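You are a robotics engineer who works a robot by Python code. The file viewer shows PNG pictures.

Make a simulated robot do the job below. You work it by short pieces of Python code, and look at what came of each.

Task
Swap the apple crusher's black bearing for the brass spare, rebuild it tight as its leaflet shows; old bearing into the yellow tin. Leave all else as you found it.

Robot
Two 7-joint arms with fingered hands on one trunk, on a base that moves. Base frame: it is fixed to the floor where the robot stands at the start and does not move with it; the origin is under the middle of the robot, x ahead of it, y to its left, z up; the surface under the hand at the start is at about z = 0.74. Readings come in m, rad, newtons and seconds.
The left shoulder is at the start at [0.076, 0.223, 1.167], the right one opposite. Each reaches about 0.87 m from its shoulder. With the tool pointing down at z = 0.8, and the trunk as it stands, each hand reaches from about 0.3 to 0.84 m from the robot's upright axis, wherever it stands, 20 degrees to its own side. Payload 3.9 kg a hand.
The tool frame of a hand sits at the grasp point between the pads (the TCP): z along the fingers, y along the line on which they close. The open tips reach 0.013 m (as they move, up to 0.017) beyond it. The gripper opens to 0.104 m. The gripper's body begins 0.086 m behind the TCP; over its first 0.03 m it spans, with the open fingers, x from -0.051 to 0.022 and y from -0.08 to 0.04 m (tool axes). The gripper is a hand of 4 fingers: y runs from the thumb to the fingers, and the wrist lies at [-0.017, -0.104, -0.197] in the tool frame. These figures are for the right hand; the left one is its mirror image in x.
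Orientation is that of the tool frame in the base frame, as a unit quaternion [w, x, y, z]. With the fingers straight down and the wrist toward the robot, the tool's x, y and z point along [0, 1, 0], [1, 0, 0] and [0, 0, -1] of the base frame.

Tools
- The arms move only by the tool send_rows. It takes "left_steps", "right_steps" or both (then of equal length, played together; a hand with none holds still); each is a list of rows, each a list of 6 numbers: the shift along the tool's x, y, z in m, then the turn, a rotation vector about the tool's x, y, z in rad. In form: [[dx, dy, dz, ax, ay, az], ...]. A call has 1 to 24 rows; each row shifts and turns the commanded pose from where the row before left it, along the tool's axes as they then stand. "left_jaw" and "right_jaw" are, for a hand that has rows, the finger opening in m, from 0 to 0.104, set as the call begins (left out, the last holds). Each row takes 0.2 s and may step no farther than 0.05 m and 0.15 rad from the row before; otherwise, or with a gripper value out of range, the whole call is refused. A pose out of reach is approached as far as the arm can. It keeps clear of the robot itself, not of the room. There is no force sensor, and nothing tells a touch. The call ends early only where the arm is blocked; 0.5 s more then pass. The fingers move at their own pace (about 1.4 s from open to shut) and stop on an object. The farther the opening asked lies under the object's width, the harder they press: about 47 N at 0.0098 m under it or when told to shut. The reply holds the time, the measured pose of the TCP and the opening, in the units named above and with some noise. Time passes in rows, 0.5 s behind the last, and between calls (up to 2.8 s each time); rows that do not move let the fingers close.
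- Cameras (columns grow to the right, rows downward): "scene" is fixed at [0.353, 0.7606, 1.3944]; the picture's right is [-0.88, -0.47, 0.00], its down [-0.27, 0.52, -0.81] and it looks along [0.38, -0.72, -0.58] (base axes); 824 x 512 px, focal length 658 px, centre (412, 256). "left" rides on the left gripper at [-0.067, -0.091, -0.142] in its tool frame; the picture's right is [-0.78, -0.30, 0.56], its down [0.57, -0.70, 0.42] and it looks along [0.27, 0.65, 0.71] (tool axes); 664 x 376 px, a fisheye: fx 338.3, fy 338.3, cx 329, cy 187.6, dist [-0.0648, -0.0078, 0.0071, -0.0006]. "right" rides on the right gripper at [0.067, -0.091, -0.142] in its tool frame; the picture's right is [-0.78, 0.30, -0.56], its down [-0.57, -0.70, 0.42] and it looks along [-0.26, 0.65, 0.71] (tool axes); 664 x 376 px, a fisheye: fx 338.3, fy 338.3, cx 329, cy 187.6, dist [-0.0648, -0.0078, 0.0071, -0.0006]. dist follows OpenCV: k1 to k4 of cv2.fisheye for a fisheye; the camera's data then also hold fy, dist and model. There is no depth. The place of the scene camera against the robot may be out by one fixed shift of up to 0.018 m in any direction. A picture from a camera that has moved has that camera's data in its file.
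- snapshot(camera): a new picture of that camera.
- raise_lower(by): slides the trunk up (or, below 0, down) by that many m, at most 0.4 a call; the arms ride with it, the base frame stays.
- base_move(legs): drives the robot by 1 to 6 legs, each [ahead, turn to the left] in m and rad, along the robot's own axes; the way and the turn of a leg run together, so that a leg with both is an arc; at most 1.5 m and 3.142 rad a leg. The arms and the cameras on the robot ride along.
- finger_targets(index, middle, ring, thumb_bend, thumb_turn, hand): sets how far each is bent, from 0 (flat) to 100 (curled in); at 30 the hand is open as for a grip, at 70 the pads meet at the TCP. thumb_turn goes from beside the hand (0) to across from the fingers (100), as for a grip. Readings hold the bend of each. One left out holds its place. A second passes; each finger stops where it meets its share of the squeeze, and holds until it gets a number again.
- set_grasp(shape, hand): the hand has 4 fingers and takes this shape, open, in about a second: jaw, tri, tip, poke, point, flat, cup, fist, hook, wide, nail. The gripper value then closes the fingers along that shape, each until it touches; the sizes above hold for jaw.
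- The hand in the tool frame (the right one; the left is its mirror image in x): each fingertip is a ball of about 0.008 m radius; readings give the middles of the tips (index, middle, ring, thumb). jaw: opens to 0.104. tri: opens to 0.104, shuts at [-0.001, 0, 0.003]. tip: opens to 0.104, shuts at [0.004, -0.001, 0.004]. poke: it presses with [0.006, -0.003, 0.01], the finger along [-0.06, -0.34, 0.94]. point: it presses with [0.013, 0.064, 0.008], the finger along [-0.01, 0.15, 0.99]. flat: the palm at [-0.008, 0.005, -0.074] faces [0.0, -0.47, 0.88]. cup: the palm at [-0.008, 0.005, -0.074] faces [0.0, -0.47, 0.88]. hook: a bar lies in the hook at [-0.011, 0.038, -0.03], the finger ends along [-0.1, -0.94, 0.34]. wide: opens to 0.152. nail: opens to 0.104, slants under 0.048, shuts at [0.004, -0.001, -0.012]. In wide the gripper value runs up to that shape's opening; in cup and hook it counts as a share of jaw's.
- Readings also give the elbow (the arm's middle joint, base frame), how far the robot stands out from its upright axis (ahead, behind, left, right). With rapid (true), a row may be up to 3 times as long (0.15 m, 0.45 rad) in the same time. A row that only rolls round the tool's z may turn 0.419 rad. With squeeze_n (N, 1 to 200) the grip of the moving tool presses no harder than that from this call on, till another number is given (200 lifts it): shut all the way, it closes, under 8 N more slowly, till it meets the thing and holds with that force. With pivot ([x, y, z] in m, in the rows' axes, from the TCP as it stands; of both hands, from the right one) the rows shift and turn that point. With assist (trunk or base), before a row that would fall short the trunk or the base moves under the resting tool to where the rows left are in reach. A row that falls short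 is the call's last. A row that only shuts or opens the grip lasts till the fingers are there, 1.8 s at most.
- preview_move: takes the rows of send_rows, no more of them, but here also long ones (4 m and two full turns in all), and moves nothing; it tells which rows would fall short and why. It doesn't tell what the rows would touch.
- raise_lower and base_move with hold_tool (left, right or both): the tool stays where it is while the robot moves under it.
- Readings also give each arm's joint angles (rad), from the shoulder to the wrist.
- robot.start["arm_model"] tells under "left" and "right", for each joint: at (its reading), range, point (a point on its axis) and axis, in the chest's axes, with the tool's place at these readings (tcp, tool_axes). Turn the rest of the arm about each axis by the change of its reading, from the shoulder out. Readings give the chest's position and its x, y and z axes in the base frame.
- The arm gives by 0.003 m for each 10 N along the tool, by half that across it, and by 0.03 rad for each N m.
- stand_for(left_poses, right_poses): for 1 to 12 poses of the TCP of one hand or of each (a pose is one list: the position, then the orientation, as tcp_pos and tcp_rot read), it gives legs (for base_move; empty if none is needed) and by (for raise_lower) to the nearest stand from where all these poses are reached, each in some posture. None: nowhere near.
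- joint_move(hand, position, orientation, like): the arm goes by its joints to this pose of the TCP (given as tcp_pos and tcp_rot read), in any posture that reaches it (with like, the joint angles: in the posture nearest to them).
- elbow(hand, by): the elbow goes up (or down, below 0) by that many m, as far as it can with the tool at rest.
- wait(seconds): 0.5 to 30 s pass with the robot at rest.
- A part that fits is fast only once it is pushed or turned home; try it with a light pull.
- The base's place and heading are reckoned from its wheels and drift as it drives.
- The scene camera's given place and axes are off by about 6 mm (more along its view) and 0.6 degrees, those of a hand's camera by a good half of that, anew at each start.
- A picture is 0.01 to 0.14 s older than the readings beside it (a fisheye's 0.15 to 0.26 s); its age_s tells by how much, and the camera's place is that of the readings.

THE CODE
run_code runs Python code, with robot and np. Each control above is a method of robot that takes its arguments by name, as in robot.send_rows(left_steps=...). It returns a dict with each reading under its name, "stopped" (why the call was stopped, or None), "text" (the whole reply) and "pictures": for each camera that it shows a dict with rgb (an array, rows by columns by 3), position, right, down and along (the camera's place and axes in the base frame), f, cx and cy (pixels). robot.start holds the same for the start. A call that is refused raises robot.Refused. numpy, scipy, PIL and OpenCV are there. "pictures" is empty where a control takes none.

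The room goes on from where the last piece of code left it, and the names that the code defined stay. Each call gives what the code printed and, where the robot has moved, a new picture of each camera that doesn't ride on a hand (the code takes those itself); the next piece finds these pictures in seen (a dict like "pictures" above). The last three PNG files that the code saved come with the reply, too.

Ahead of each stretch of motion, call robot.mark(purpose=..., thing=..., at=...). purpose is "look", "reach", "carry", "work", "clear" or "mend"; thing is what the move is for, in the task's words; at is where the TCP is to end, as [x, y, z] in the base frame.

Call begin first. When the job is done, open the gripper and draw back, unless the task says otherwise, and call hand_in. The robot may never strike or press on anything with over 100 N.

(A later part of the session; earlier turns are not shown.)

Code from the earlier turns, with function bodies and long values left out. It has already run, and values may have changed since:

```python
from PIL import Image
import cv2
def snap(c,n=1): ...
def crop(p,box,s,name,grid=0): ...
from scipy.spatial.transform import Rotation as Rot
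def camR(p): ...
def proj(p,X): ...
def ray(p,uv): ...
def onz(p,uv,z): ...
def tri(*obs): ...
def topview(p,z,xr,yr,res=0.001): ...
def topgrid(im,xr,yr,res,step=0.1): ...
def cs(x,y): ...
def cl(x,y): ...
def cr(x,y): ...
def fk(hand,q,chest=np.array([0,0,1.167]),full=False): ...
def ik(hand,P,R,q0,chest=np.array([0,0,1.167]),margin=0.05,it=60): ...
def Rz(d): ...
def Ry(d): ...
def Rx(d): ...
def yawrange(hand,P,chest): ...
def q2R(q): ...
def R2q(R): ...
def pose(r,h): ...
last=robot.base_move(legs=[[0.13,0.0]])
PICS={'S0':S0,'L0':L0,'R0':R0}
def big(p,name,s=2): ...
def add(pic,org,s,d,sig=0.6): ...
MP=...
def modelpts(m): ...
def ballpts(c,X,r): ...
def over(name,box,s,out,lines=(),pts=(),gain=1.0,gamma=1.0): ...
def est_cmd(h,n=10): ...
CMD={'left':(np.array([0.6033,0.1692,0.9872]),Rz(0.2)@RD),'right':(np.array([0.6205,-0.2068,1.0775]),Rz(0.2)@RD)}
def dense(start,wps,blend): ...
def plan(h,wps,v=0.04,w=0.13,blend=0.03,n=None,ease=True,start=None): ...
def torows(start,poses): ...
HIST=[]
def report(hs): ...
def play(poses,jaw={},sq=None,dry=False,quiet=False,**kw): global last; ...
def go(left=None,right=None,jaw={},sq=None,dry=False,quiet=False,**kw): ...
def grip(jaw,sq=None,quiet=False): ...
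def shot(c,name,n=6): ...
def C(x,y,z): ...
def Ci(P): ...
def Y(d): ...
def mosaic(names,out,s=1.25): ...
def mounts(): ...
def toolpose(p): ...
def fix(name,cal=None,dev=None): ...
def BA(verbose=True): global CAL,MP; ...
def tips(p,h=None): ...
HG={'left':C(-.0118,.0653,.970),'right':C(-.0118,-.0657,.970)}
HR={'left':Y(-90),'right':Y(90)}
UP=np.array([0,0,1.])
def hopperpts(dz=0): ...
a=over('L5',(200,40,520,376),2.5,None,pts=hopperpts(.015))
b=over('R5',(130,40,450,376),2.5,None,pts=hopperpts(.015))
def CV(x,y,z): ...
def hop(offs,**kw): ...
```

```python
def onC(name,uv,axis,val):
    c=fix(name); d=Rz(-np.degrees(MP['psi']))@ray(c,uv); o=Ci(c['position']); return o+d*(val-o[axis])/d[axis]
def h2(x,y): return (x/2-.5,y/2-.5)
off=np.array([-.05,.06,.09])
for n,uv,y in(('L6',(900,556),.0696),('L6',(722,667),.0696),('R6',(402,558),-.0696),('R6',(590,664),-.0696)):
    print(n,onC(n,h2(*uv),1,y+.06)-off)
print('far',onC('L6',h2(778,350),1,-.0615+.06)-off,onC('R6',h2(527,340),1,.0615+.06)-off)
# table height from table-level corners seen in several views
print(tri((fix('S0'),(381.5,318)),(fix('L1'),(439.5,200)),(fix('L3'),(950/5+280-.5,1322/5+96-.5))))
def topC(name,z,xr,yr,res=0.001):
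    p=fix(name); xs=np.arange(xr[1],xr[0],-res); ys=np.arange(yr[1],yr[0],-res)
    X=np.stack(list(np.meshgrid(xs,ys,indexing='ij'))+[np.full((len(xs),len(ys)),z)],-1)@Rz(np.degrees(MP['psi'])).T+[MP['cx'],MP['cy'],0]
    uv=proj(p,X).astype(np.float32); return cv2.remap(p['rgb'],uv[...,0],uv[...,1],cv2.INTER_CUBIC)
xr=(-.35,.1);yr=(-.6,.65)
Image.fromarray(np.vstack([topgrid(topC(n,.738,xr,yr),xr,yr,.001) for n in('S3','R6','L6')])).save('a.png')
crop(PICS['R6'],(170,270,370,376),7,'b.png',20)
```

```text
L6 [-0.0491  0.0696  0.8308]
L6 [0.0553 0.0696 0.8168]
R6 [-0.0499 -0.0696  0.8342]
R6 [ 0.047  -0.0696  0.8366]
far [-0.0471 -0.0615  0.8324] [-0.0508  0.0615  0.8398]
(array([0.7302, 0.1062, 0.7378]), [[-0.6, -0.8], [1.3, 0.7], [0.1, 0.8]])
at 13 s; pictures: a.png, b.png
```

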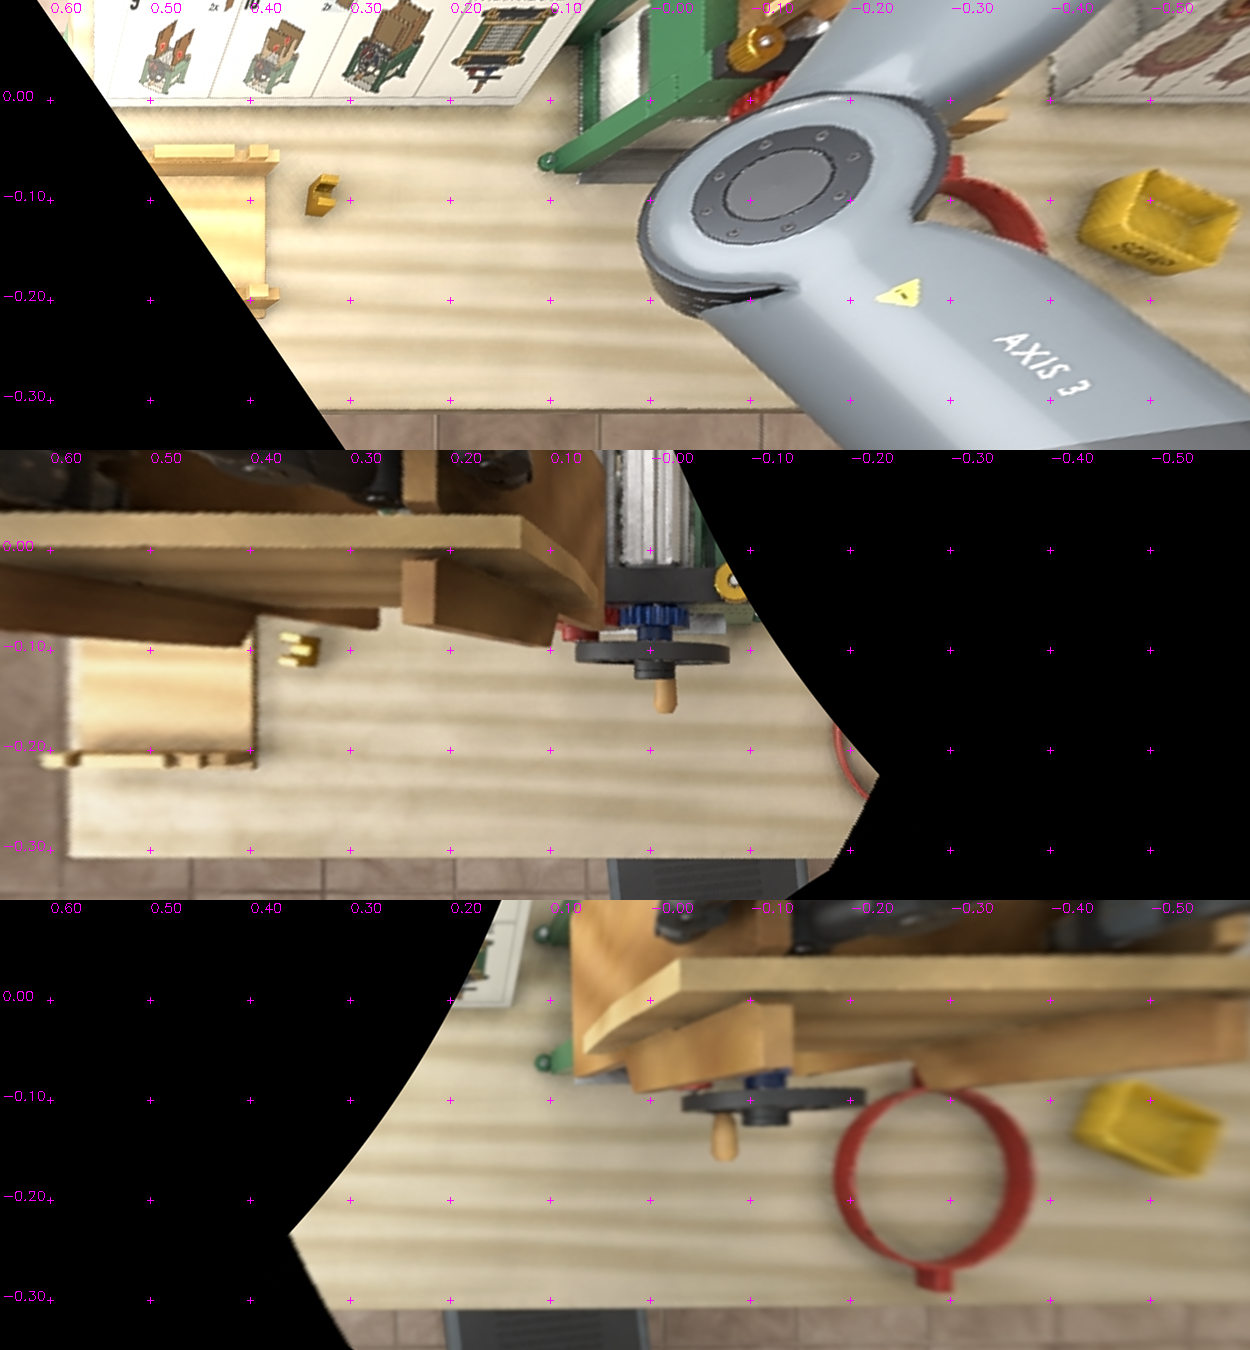

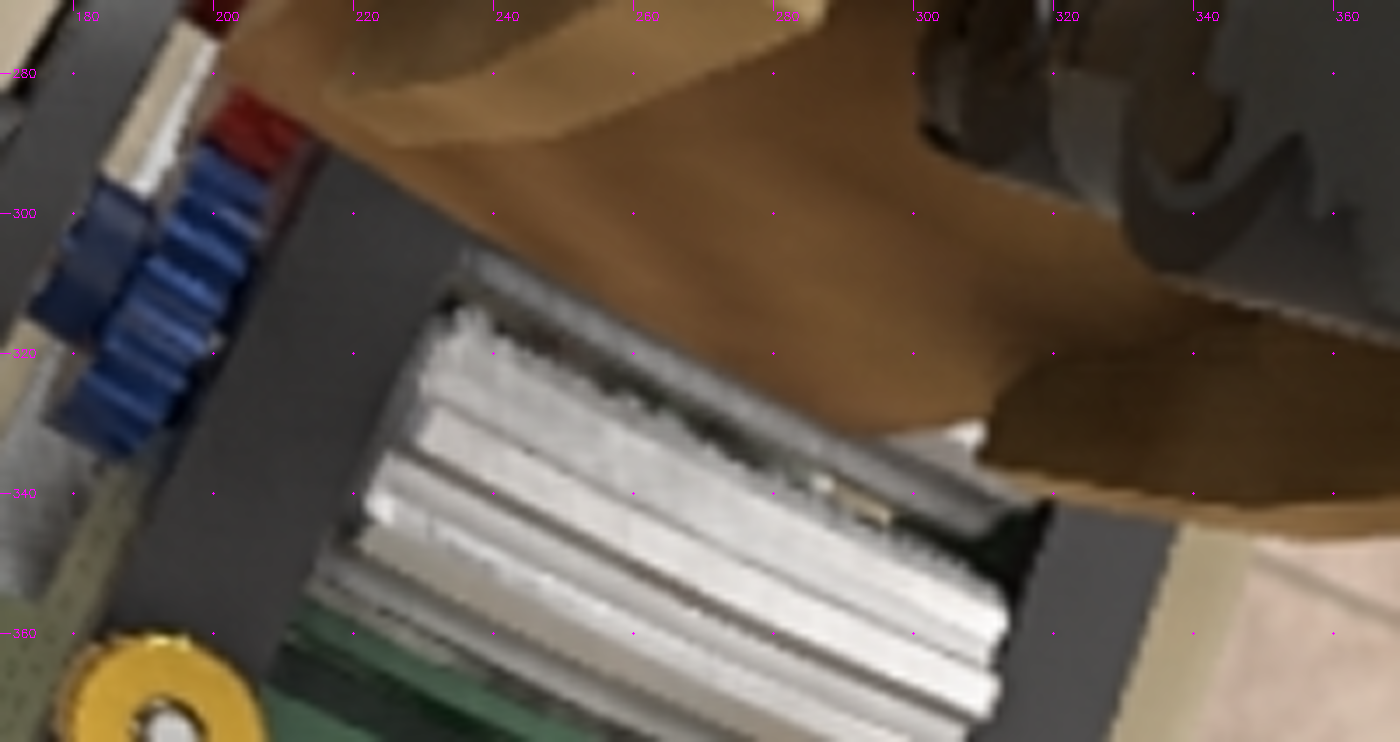

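```python
HP=(-.23,.245)
robot.mark(purpose='carry',thing='hopper of the apple crusher',at=list(HG['left']+CV(*HP,-.096)))
hop([(-.17,.19,.085),(HP[0],HP[1],0.0),(HP[0],HP[1],-.08)],v=.035,blend=.05)
shot('left','L7'); shot('right','R7'); shot('scene','S7')
big(PICS['S7'],'a.png'); mosaic(['L7','R7'],'b.png')
```

```text
NOTE ["left joints allow a turn about the tool's z of: [2.443, -0.873]", "right joints allow a turn about the tool's z of: [1.571, -3.316]"]
left t 16.1 cmd [0.514  0.2995 0.89  ] err mm [0.9 2.4 2.1] deg [-0.22  0.13 -0.38] open 0.0023 bend [69.0, 69.0, 69.0, 69.0, 100.0] q [-0.096, 1.07, 0.147, 2.175, 1.777, -1.621, -1.114] chest z 1.1667
right t 16.1 cmd [0.5007 0.1692 0.89  ] err mm [-0.4  1.1 -3. ] deg [ 0.11 -0.01  0.08] open 0.0016 bend [70.0, 69.0, 70.0, 68.0, 100.0] q [0.867, 0.394, -1.14, 2.063, 0.887, -1.199, 0.173] chest z 1.1667
at 16 s; pictures: scene, a.png, b.png
```

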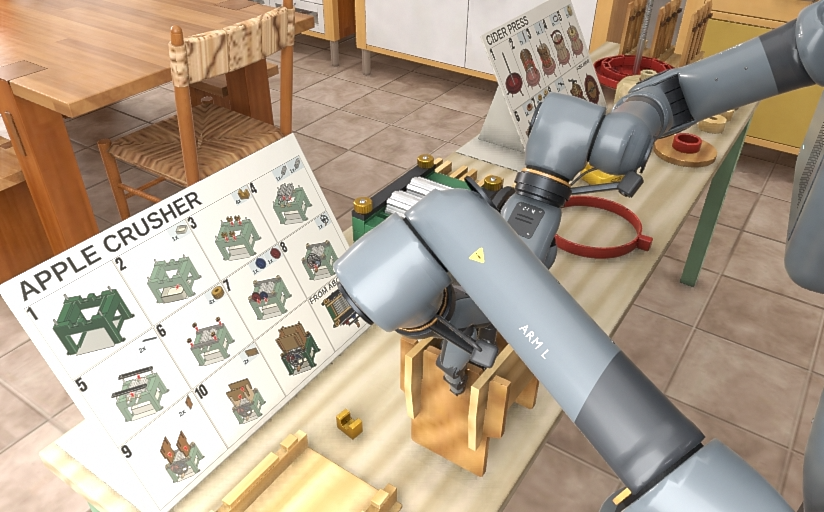

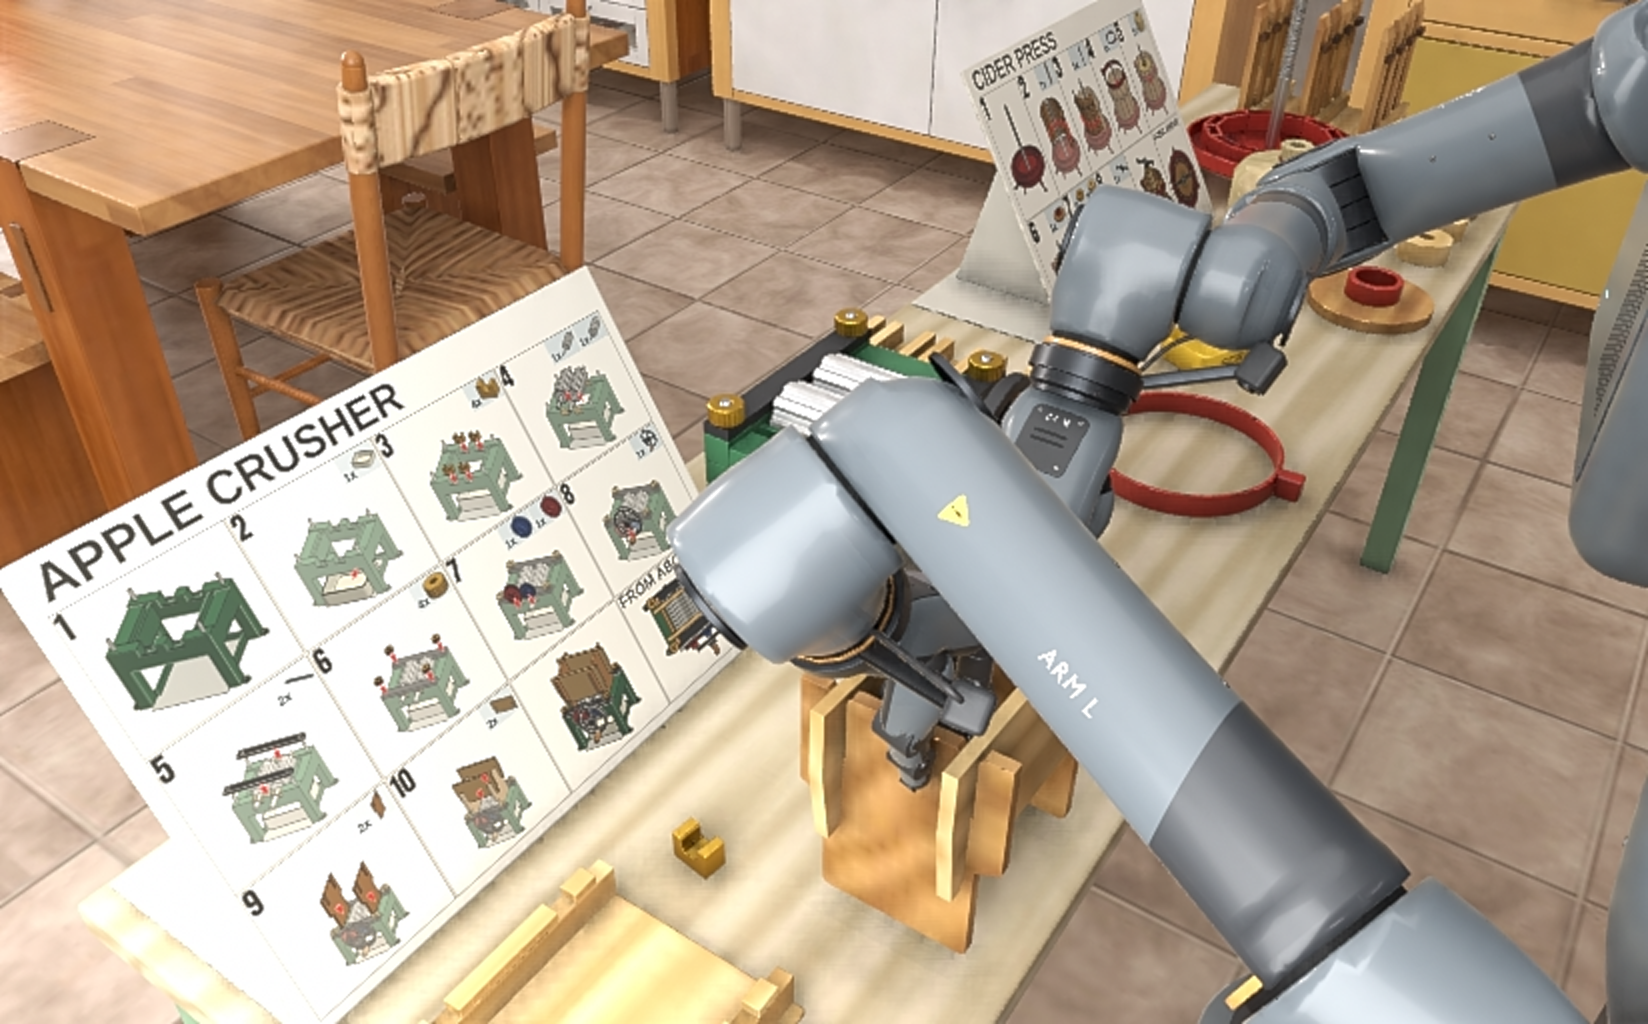

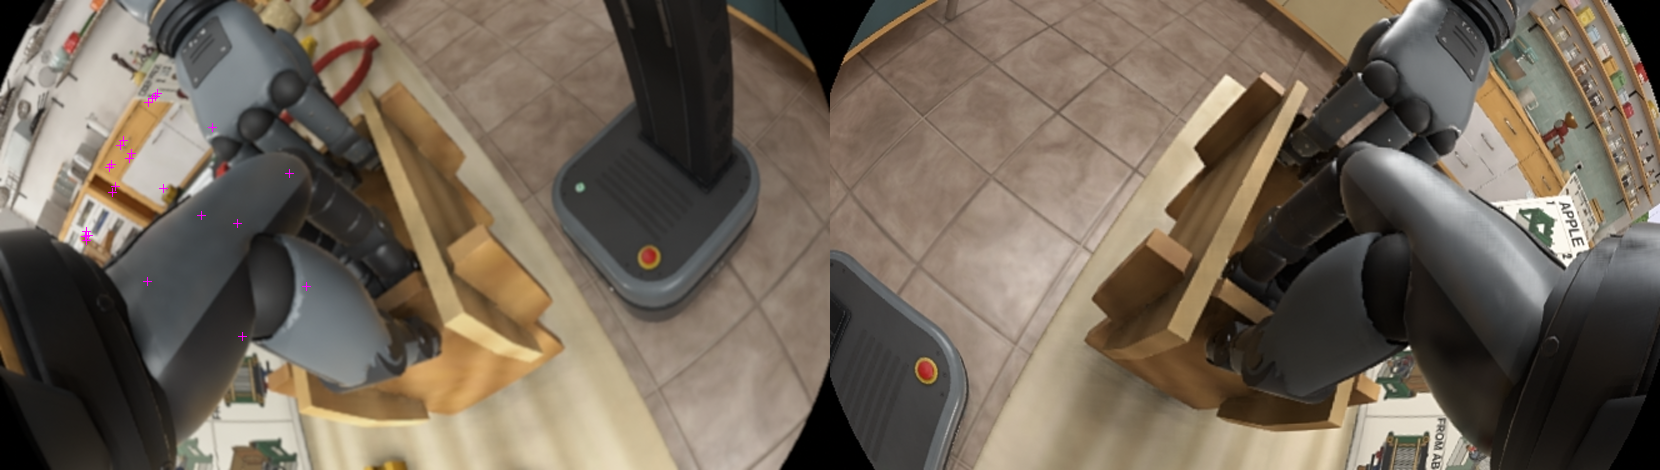

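```python
NOMT={'right':np.array([[0.012,0.059,0.003],[-0.011,0.06,0.004],[-0.035,0.06,0],[0,-0.06,0.001]])}
for h in('left','right'):
    P_,R_,s=est_cmd(h,12); print(h,(P_-CMD[h][0])*1000,np.degrees(Rot.from_matrix(R_@CMD[h][1].T).as_rotvec()),s, (PICS[h[0].upper()+'7']['tp'][0]-CMD[h][0])*1000)
a=over('S7',(390,330,550,490),5,None); b=over('L7',(320,220,480,376),5,None); b=np.vstack([b,np.zeros((20,800,3),np.uint8)])
Image.fromarray(np.hstack([a,b])).save('a.png')
for c,m in HIST:
    print([( (fk(h,m[h+'_joint angles'],np.array([0.1270,0,m['chest position'][2]]))[0]-c[h][0])*1000).round(1).tolist() for h in('left','right')],m['chest position'])
```

```text
left [-0.3187 -0.0234 -0.1935] [ 0.2322  0.101  -0.2282] 0.0005059340281549896 [0.3827 0.684  1.149 ]
right [ 0.0047 -0.3526  0.2113] [-0.0575 -0.2067 -0.0939] 0.0003753409674337738 [-0.5961  0.3027 -1.0923]
[[0.6, -2.1, 1.3], [-1.2, -2.5, 0.8]] [0.1269, -0.0017, 1.168]
[[-0.5, -2.7, 2.2], [-0.9, -2.6, 2.3]] [0.1271, 0.0002, 1.1681]
[[-0.0, -2.1, 1.5], [-0.0, -3.0, 3.5]] [0.1274, 0.0002, 1.1682]
[[-0.0, -2.1, 1.0], [0.6, -3.0, 2.8]] [0.1274, 0.0002, 1.1681]
[[-1.3, -3.1, -0.2], [0.9, -3.2, 1.2]] [0.1276, 0.0008, 1.1671]
[[-1.8, -1.5, -1.5], [0.0, -0.5, -1.6]] [0.1277, 0.0005, 1.165]
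[[0.8, -0.4, 2.2], [-0.7, -0.9, -2.4]] [0.1261, 0.0009, 1.1667]
at 16 s; pictures: scene, a.png
```

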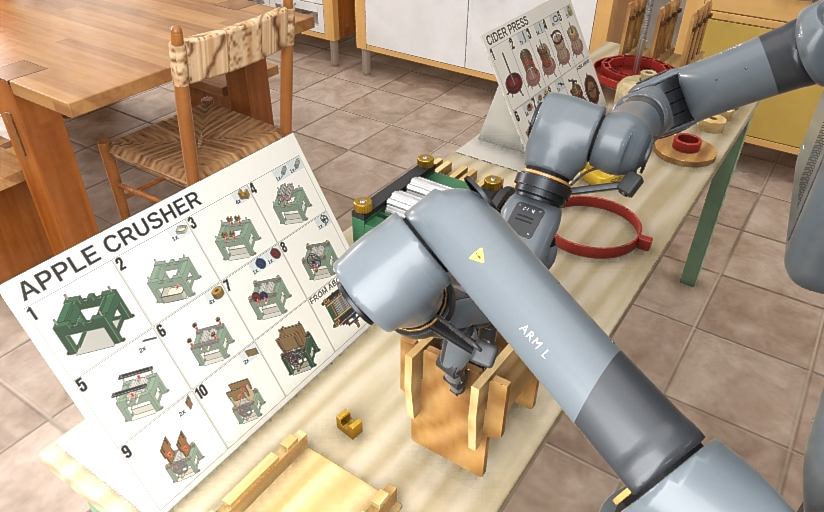

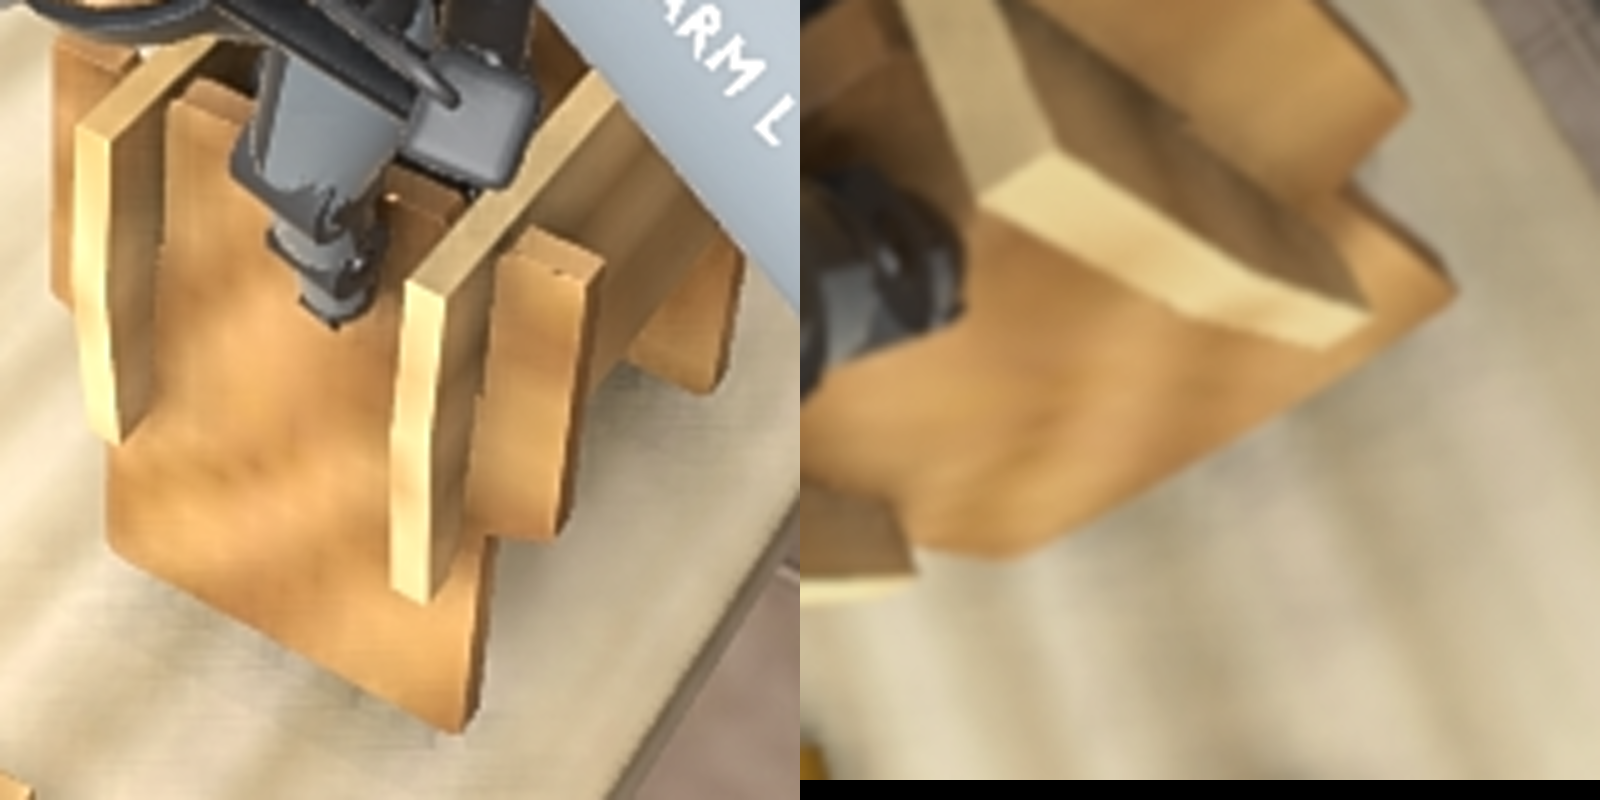

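```python
def px(org,s,x,y): return (x/s+org[0]-.5,y/s+org[1]-.5)
for a,b in(((459,735),(658,294)),((112,552),(212,560)),((443,296),(252,152)),((407,279),(178,205))):
    X,e=tri((fix('S7'),px((390,330),5,*a)),(fix('L7'),px((320,220),5,*b))); print(Ci(X)-[HP[0],HP[1],0],e)
print(onC('S7',px((390,330),5,459,735),1,HP[1]+.0696),onC('S7',px((390,330),5,112,552),1,HP[1]+.0696),onC('S7',px((390,330),5,443,296),1,HP[1]+.0915),onC('S7',px((390,330),5,705,395),1,HP[1]-.0615))
# bench height: front edge of the bench and cradle corner
for n,uv in(('S3',(600,350.5)),):pass
print(tri((fix('S0'),px((210,395),6,858,268)),(fix('R2'),px((95,45),5,107,94))))
```

```text
[-0.0505  0.0747  0.7641] [[0.1, 0.0], [-0.0, 0.1]]
[0.0434 0.0757 0.7623] [[0.1, 0.1], [-0.2, 0.1]]
[-0.0453  0.0937  0.9203] [[0.3, 0.1], [-0.6, 0.6]]
[-0.0377  0.0944  0.9208] [[0.4, 0.3], [-1.0, 0.6]]
[-0.2782  0.3146  0.7565] [-0.1824  0.3146  0.7533] [-0.2739  0.3365  0.9176] [-0.2777  0.1835  0.748 ]
(array([0.6438, 0.3171, 0.7313]), [[2.4, 1.3], [1.6, -0.8]])
at 16 s; pictures: none, as the robot has not moved
```

```python
CH=np.array([0.1272,0.0004,0]); 
def fkpose(r,h):
    P_,R_=fk(h,r[h+'_joint angles'],np.array([0,0,r['chest position'][2]])); return Rz(.2)@P_+CH,Rz(.2)@R_
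def report(hs):
    for h in hs:
        P_,R_=pose(last,h); e=(P_-CMD[h][0])*1000; a=np.degrees(Rot.from_matrix(R_@CMD[h][1].T).as_rotvec()); F=fkpose(last,h)
        print(h,'t',last['time_s'],'C',Ci(CMD[h][0]).round(4),'err',e.round(1),'fk',((F[0]-CMD[h][0])*1000).round(1),'deg',a.round(2),np.degrees(Rot.from_matrix(F[1]@CMD[h][1].T).as_rotvec()).round(2),'open',last[h+'_opening'],last[h+'_bend'],'q',last[h+'_joint angles'],'cz',last['chest position'][2])
hop([(HP[0],HP[1],-.096)],v=.004)
shot('left','L8'); shot('right','R8'); shot('scene','S8')
a=over('S8',(390,330,550,490),5,None); b=over('L8',(320,216,480,376),5,None)
Image.fromarray(np.hstack([a,b])).save('a.png')
```

```text
NOTE ["left joints allow a turn about the tool's z of: [2.443, -1.047]", "right joints allow a turn about the tool's z of: [1.571, -3.316]"]
left t 18.1 C [-0.2418  0.3103  0.874 ] err [-0.6  1.6 -0.9] fk [ 0.1  0.5 -0.1] deg [-0.22  0.13 -0.26] [-0.19  0.08 -0.19] open 0.0023 [69.0, 69.0, 69.0, 69.0, 100.0] q [-0.108, 1.052, 0.11, 2.161, 1.737, -1.595, -1.145] cz 1.1673
right t 18.1 C [-0.2418  0.1793  0.874 ] err [-1.4  0.5  1. ] fk [-0.9  0.4  2.2] deg [-0.01 -0.23  0.19] [ 0.15 -0.2   0.3 ] open 0.0016 [70.0, 69.0, 70.0, 68.0, 100.0] q [0.85, 0.396, -1.159, 2.051, 0.866, -1.176, 0.161] cz 1.1673
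at 18 s; pictures: scene, a.png
```

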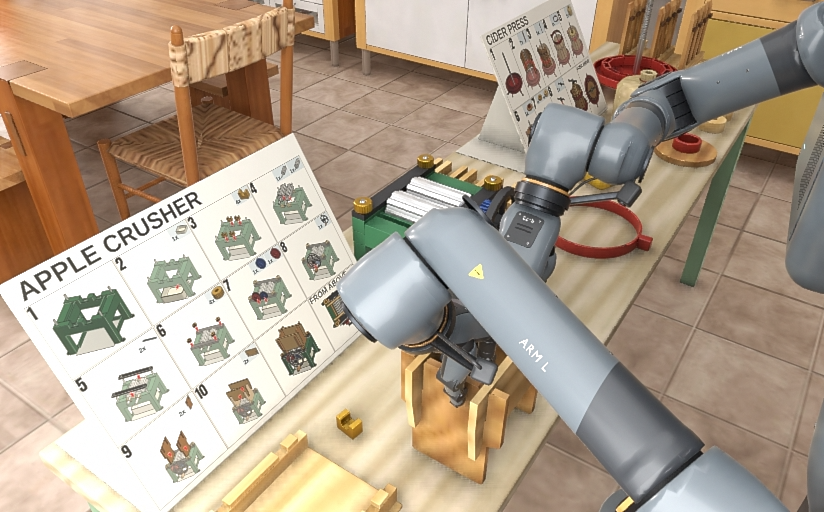

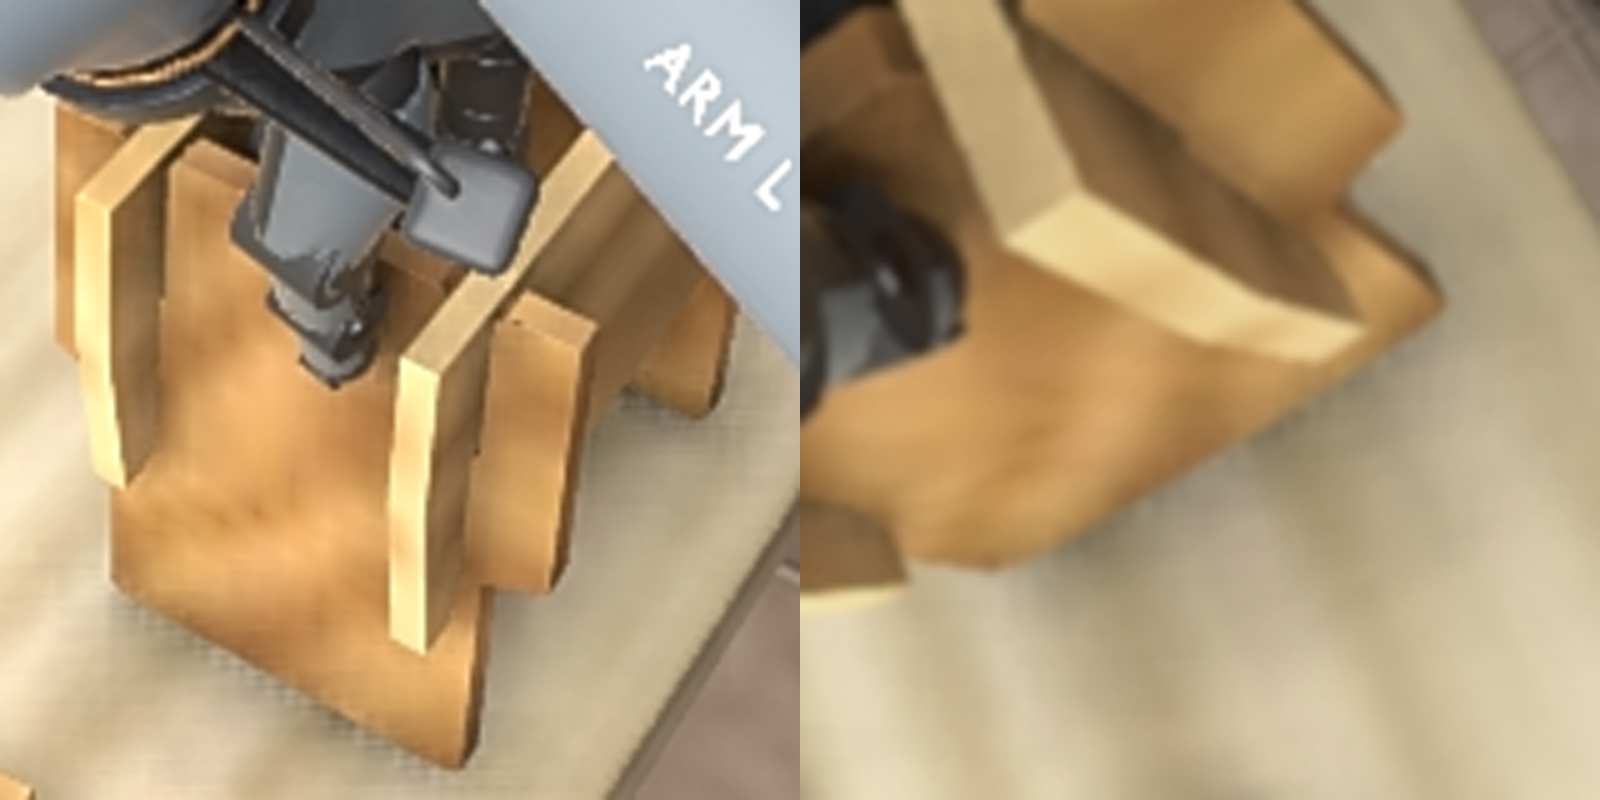

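```python
import builtins
def play(poses,jaw={},sq=None,dry=False,quiet=False,**kw):
    global last
    hs=list(poses); n=len(poses[hs[0]])
    if dry:
        k=max(1,int(np.ceil(n/24))); ix=list(range(n-1,-1,-k))[::-1]
        r=robot.preview_move(**{h+'_steps':torows(CMD[h],[poses[h][i] for i in ix]) for h in hs}); ok='every row' in r['text']; print(n,'rows:','ok' if ok else r['text'][:700]); return ok
    nch=int(np.ceil(n/24)); cuts=np.linspace(0,n,nch+1).round().astype(int)
    for i0,i1 in zip(cuts,cuts[1:]):
        a={h+'_steps':torows(CMD[h],poses[h][i0:i1]) for h in hs}
        if i0==0:
            for h in jaw: a[h+'_jaw']=float(jaw[h])
            if sq: a['squeeze_n']=sq
        last=robot.send_rows(**a,**kw)
        for h in hs: CMD[h]=poses[h][i1-1]
        HIST.append((dict(CMD),{k:v for k,v in last.items() if k!='pictures'}))
        extra=[l for l in last['text'].split('\n') if not l.startswith(('time_s','left_','right_','trunk','robot x','stands','chest','left joints allow','right joints allow'))]
        if extra: print('NOTE',extra)
        if last['stopped']:
            print('STOPPED',last['stopped']); report(hs); raise RuntimeError('stopped')
    if not quiet: report(hs)
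    return True
robot.mark(purpose='clear',thing='hopper of the apple crusher',at=list(HG['left']+CV(*HP,-.04)))
grip({'left':.032,'right':.032})
shot('left','L9'); shot('right','R9'); shot('scene','S9')
hop([(HP[0],HP[1],-.04)],v=.025)
shot('left','L10'); shot('right','R10'); shot('scene','S10')
a=over('S9',(390,330,550,490),5,None); b=over('S10',(390,330,550,490),5,None)
Image.fromarray(np.hstack([a,b])).save('a.png')
over('S10',(345,145,515,265),8,'b.png',gamma=.7);
```

```text
left t 19.7 C [-0.2418  0.3103  0.874 ] err [ 0.7  0.9 -1.1] fk [0.4 0.2 0. ] deg [-0.11  0.12 -0.04] [-0.23  0.14  0.05] open 0.0286 [57.0, 58.0, 57.0, 60.0, 100.0] q [-0.108, 1.052, 0.11, 2.161, 1.737, -1.593, -1.141] cz 1.1673
right t 19.7 C [-0.2418  0.1793  0.874 ] err [-0.5 -0.5 -0.1] fk [-0.2 -0.4 -0.6] deg [-0.12 -0.11 -0.04] [-0.02 -0.06 -0.15] open 0.031 [58.0, 58.0, 58.0, 58.0, 100.0] q [0.846, 0.396, -1.162, 2.047, 0.86, -1.175, 0.166] cz 1.1673
left t 21.0 C [-0.2418  0.3103  0.93  ] err [-0.4 -1.1 -2.3] fk [-0.  -1.  -1.7] deg [-0.11  0.12 -0.04] [-0.13  0.09  0.06] open 0.0286 [57.0, 58.0, 57.0, 60.0, 100.0] q [-0.068, 1.094, 0.215, 2.203, 1.847, -1.662, -1.047] cz 1.1672
right t 21.0 C [-0.2418  0.1793  0.93  ] err [ 0.4 -0.2  2. ] fk [-0.1  0.5  2.4] deg [-0.01 -0.11 -0.04] [ 0.02 -0.1   0.  ] open 0.031 [58.0, 58.0, 58.0, 58.0, 100.0] q [0.929, 0.389, -1.066, 2.103, 0.958, -1.279, 0.209] cz 1.1672
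at 21 s; pictures: scene, a.png, b.png
```

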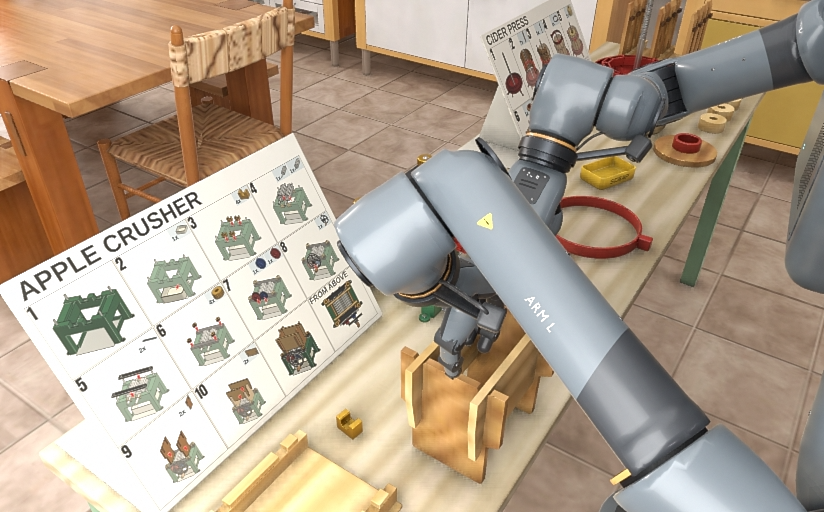

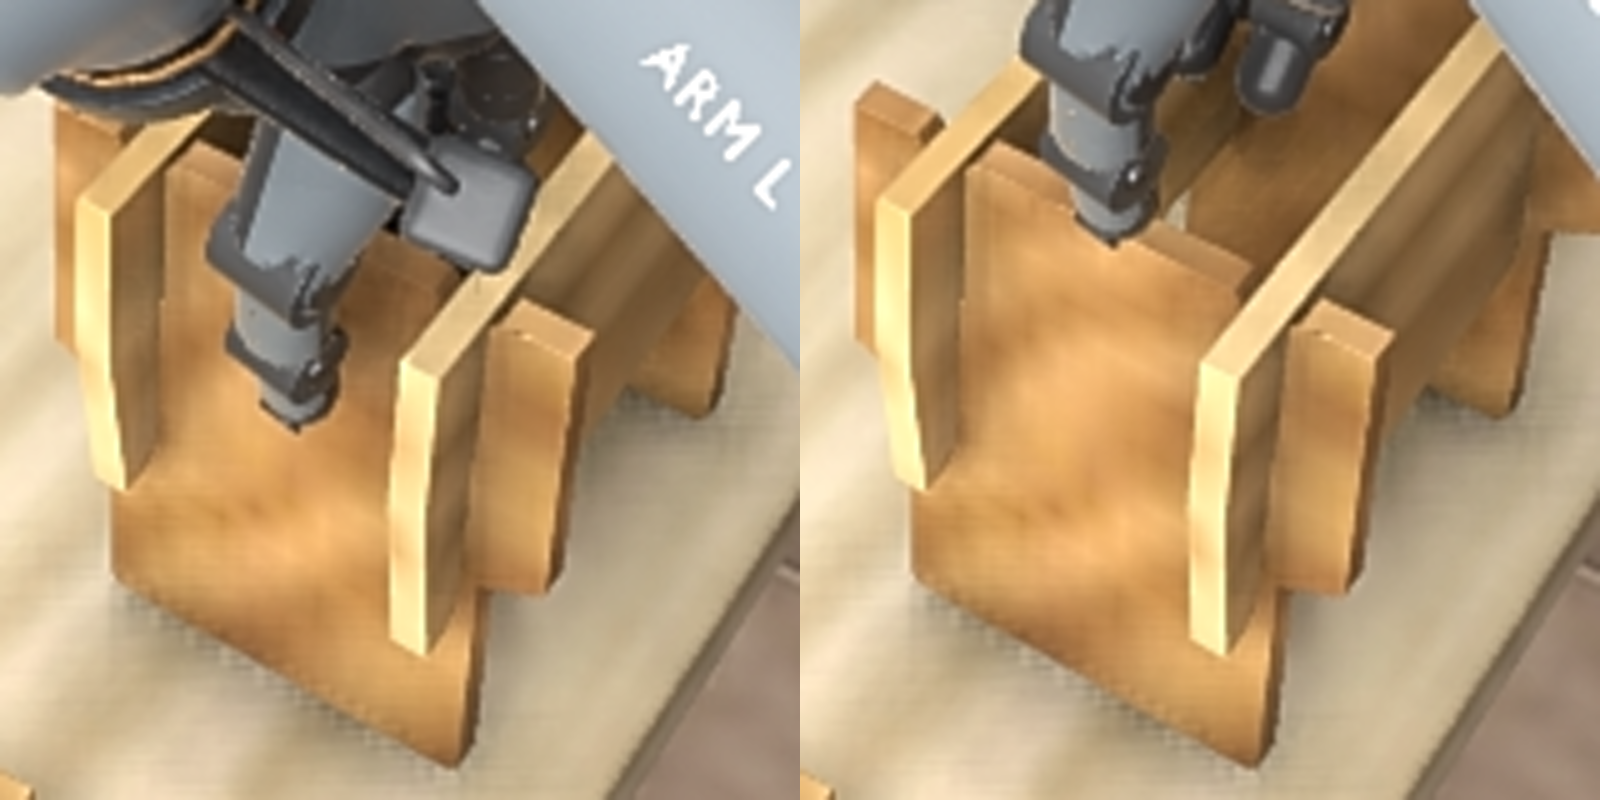

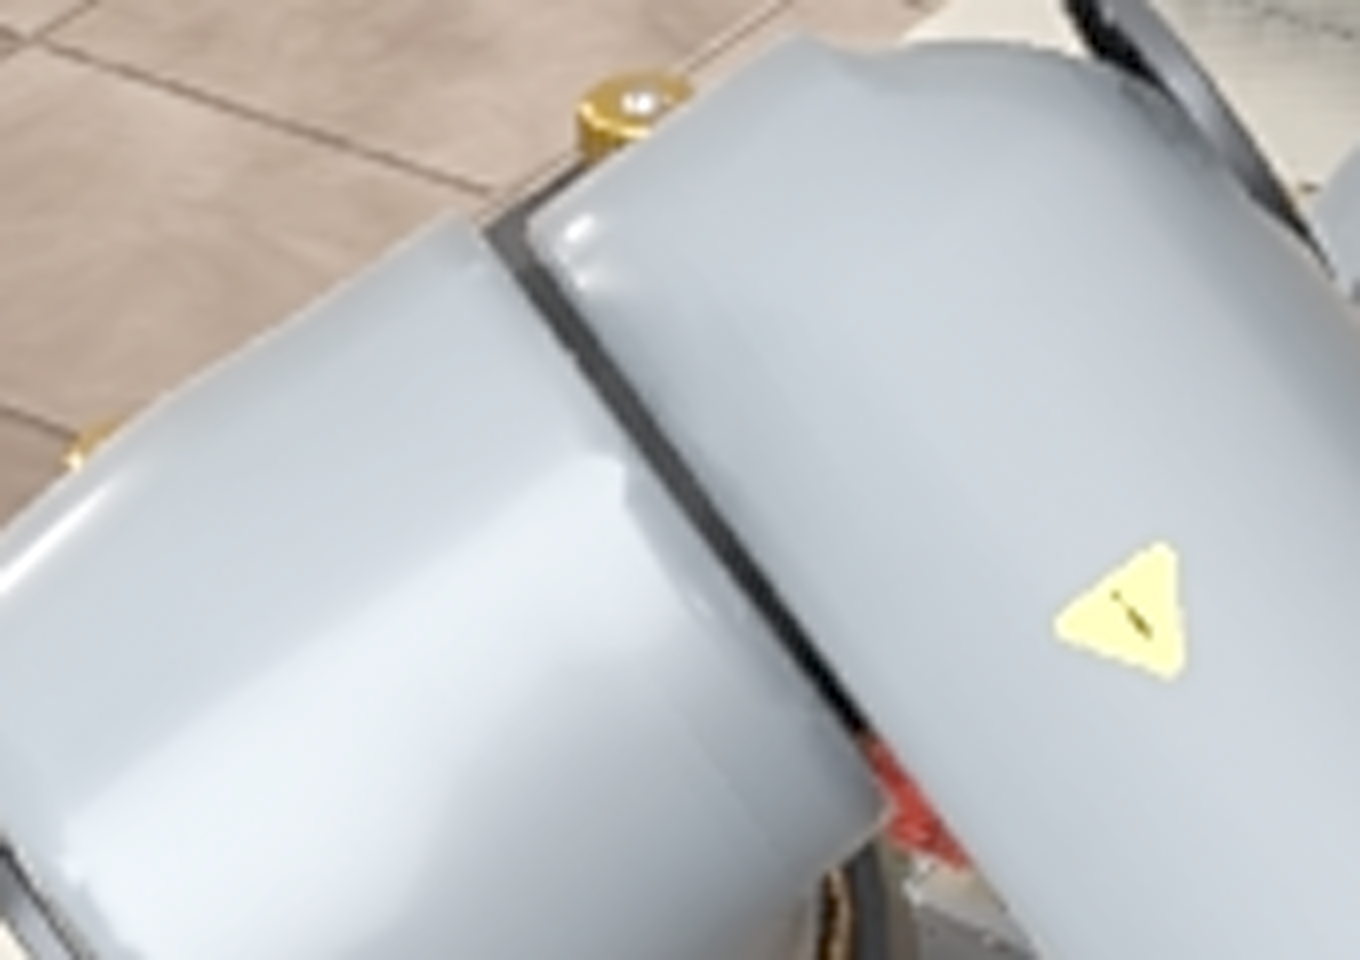

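```python
over('S8',(345,145,515,265),8,'b.png',gamma=.6)
def circ(c,r,ax,n=49):
    t=np.linspace(0,2*np.pi,n); u=[i for i in range(3) if i!=ax]; X=np.tile(np.array(c,float),(n,1)); X[:,u[0]]+=r*np.cos(t); X[:,u[1]]+=r*np.sin(t); return [C(*x) for x in X]
def box(x0,x1,y0,y1,z0,z1):
    L=[]
    for z in(z0,z1): L.append([C(x0,y0,z),C(x1,y0,z),C(x1,y1,z),C(x0,y1,z),C(x0,y0,z)])
    for x in(x0,x1):
        for y in(y0,y1): L.append([C(x,y,z0),C(x,y,z1)])
    return [np.concatenate([np.linspace(a,b,8) for a,b in zip(l,l[1:])]) for l in L]
xr=(-.17,.09);yr=(-.13,.13)
ims=[topgrid(topC(n,.862,xr,yr,.0004),xr,yr,.0004,.02) for n in('L4','R4')]
Image.fromarray(np.hstack(ims)).save('a.png')
def frontC(name,x,yr,zr,res=0.0004):
    p=fix(name); zs=np.arange(zr[1],zr[0],-res); ys=np.arange(yr[1],yr[0],-res); Z,Y_=np.meshgrid(zs,ys,indexing='ij')
    X=np.stack([np.full(Z.shape,x),Y_,Z],-1)@Rz(np.degrees(MP['psi'])).T+[MP['cx'],MP['cy'],0]
    uv=proj(p,X).astype(np.float32); return cv2.remap(p['rgb'],uv[...,0],uv[...,1],cv2.INTER_CUBIC)
zr=(.76,.94)
g=lambda im:(255*(im/255.)**.6).astype(np.uint8)
Image.fromarray(np.vstack([np.hstack([topgrid(g(frontC(n,x,yr,zr)),zr,yr,.0004,.02) for n in('L0','R0')]) for x in(-.117,-.091)])).save('c.png')
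```

```text
at 21 s; pictures: b.png, a.png, c.png
```

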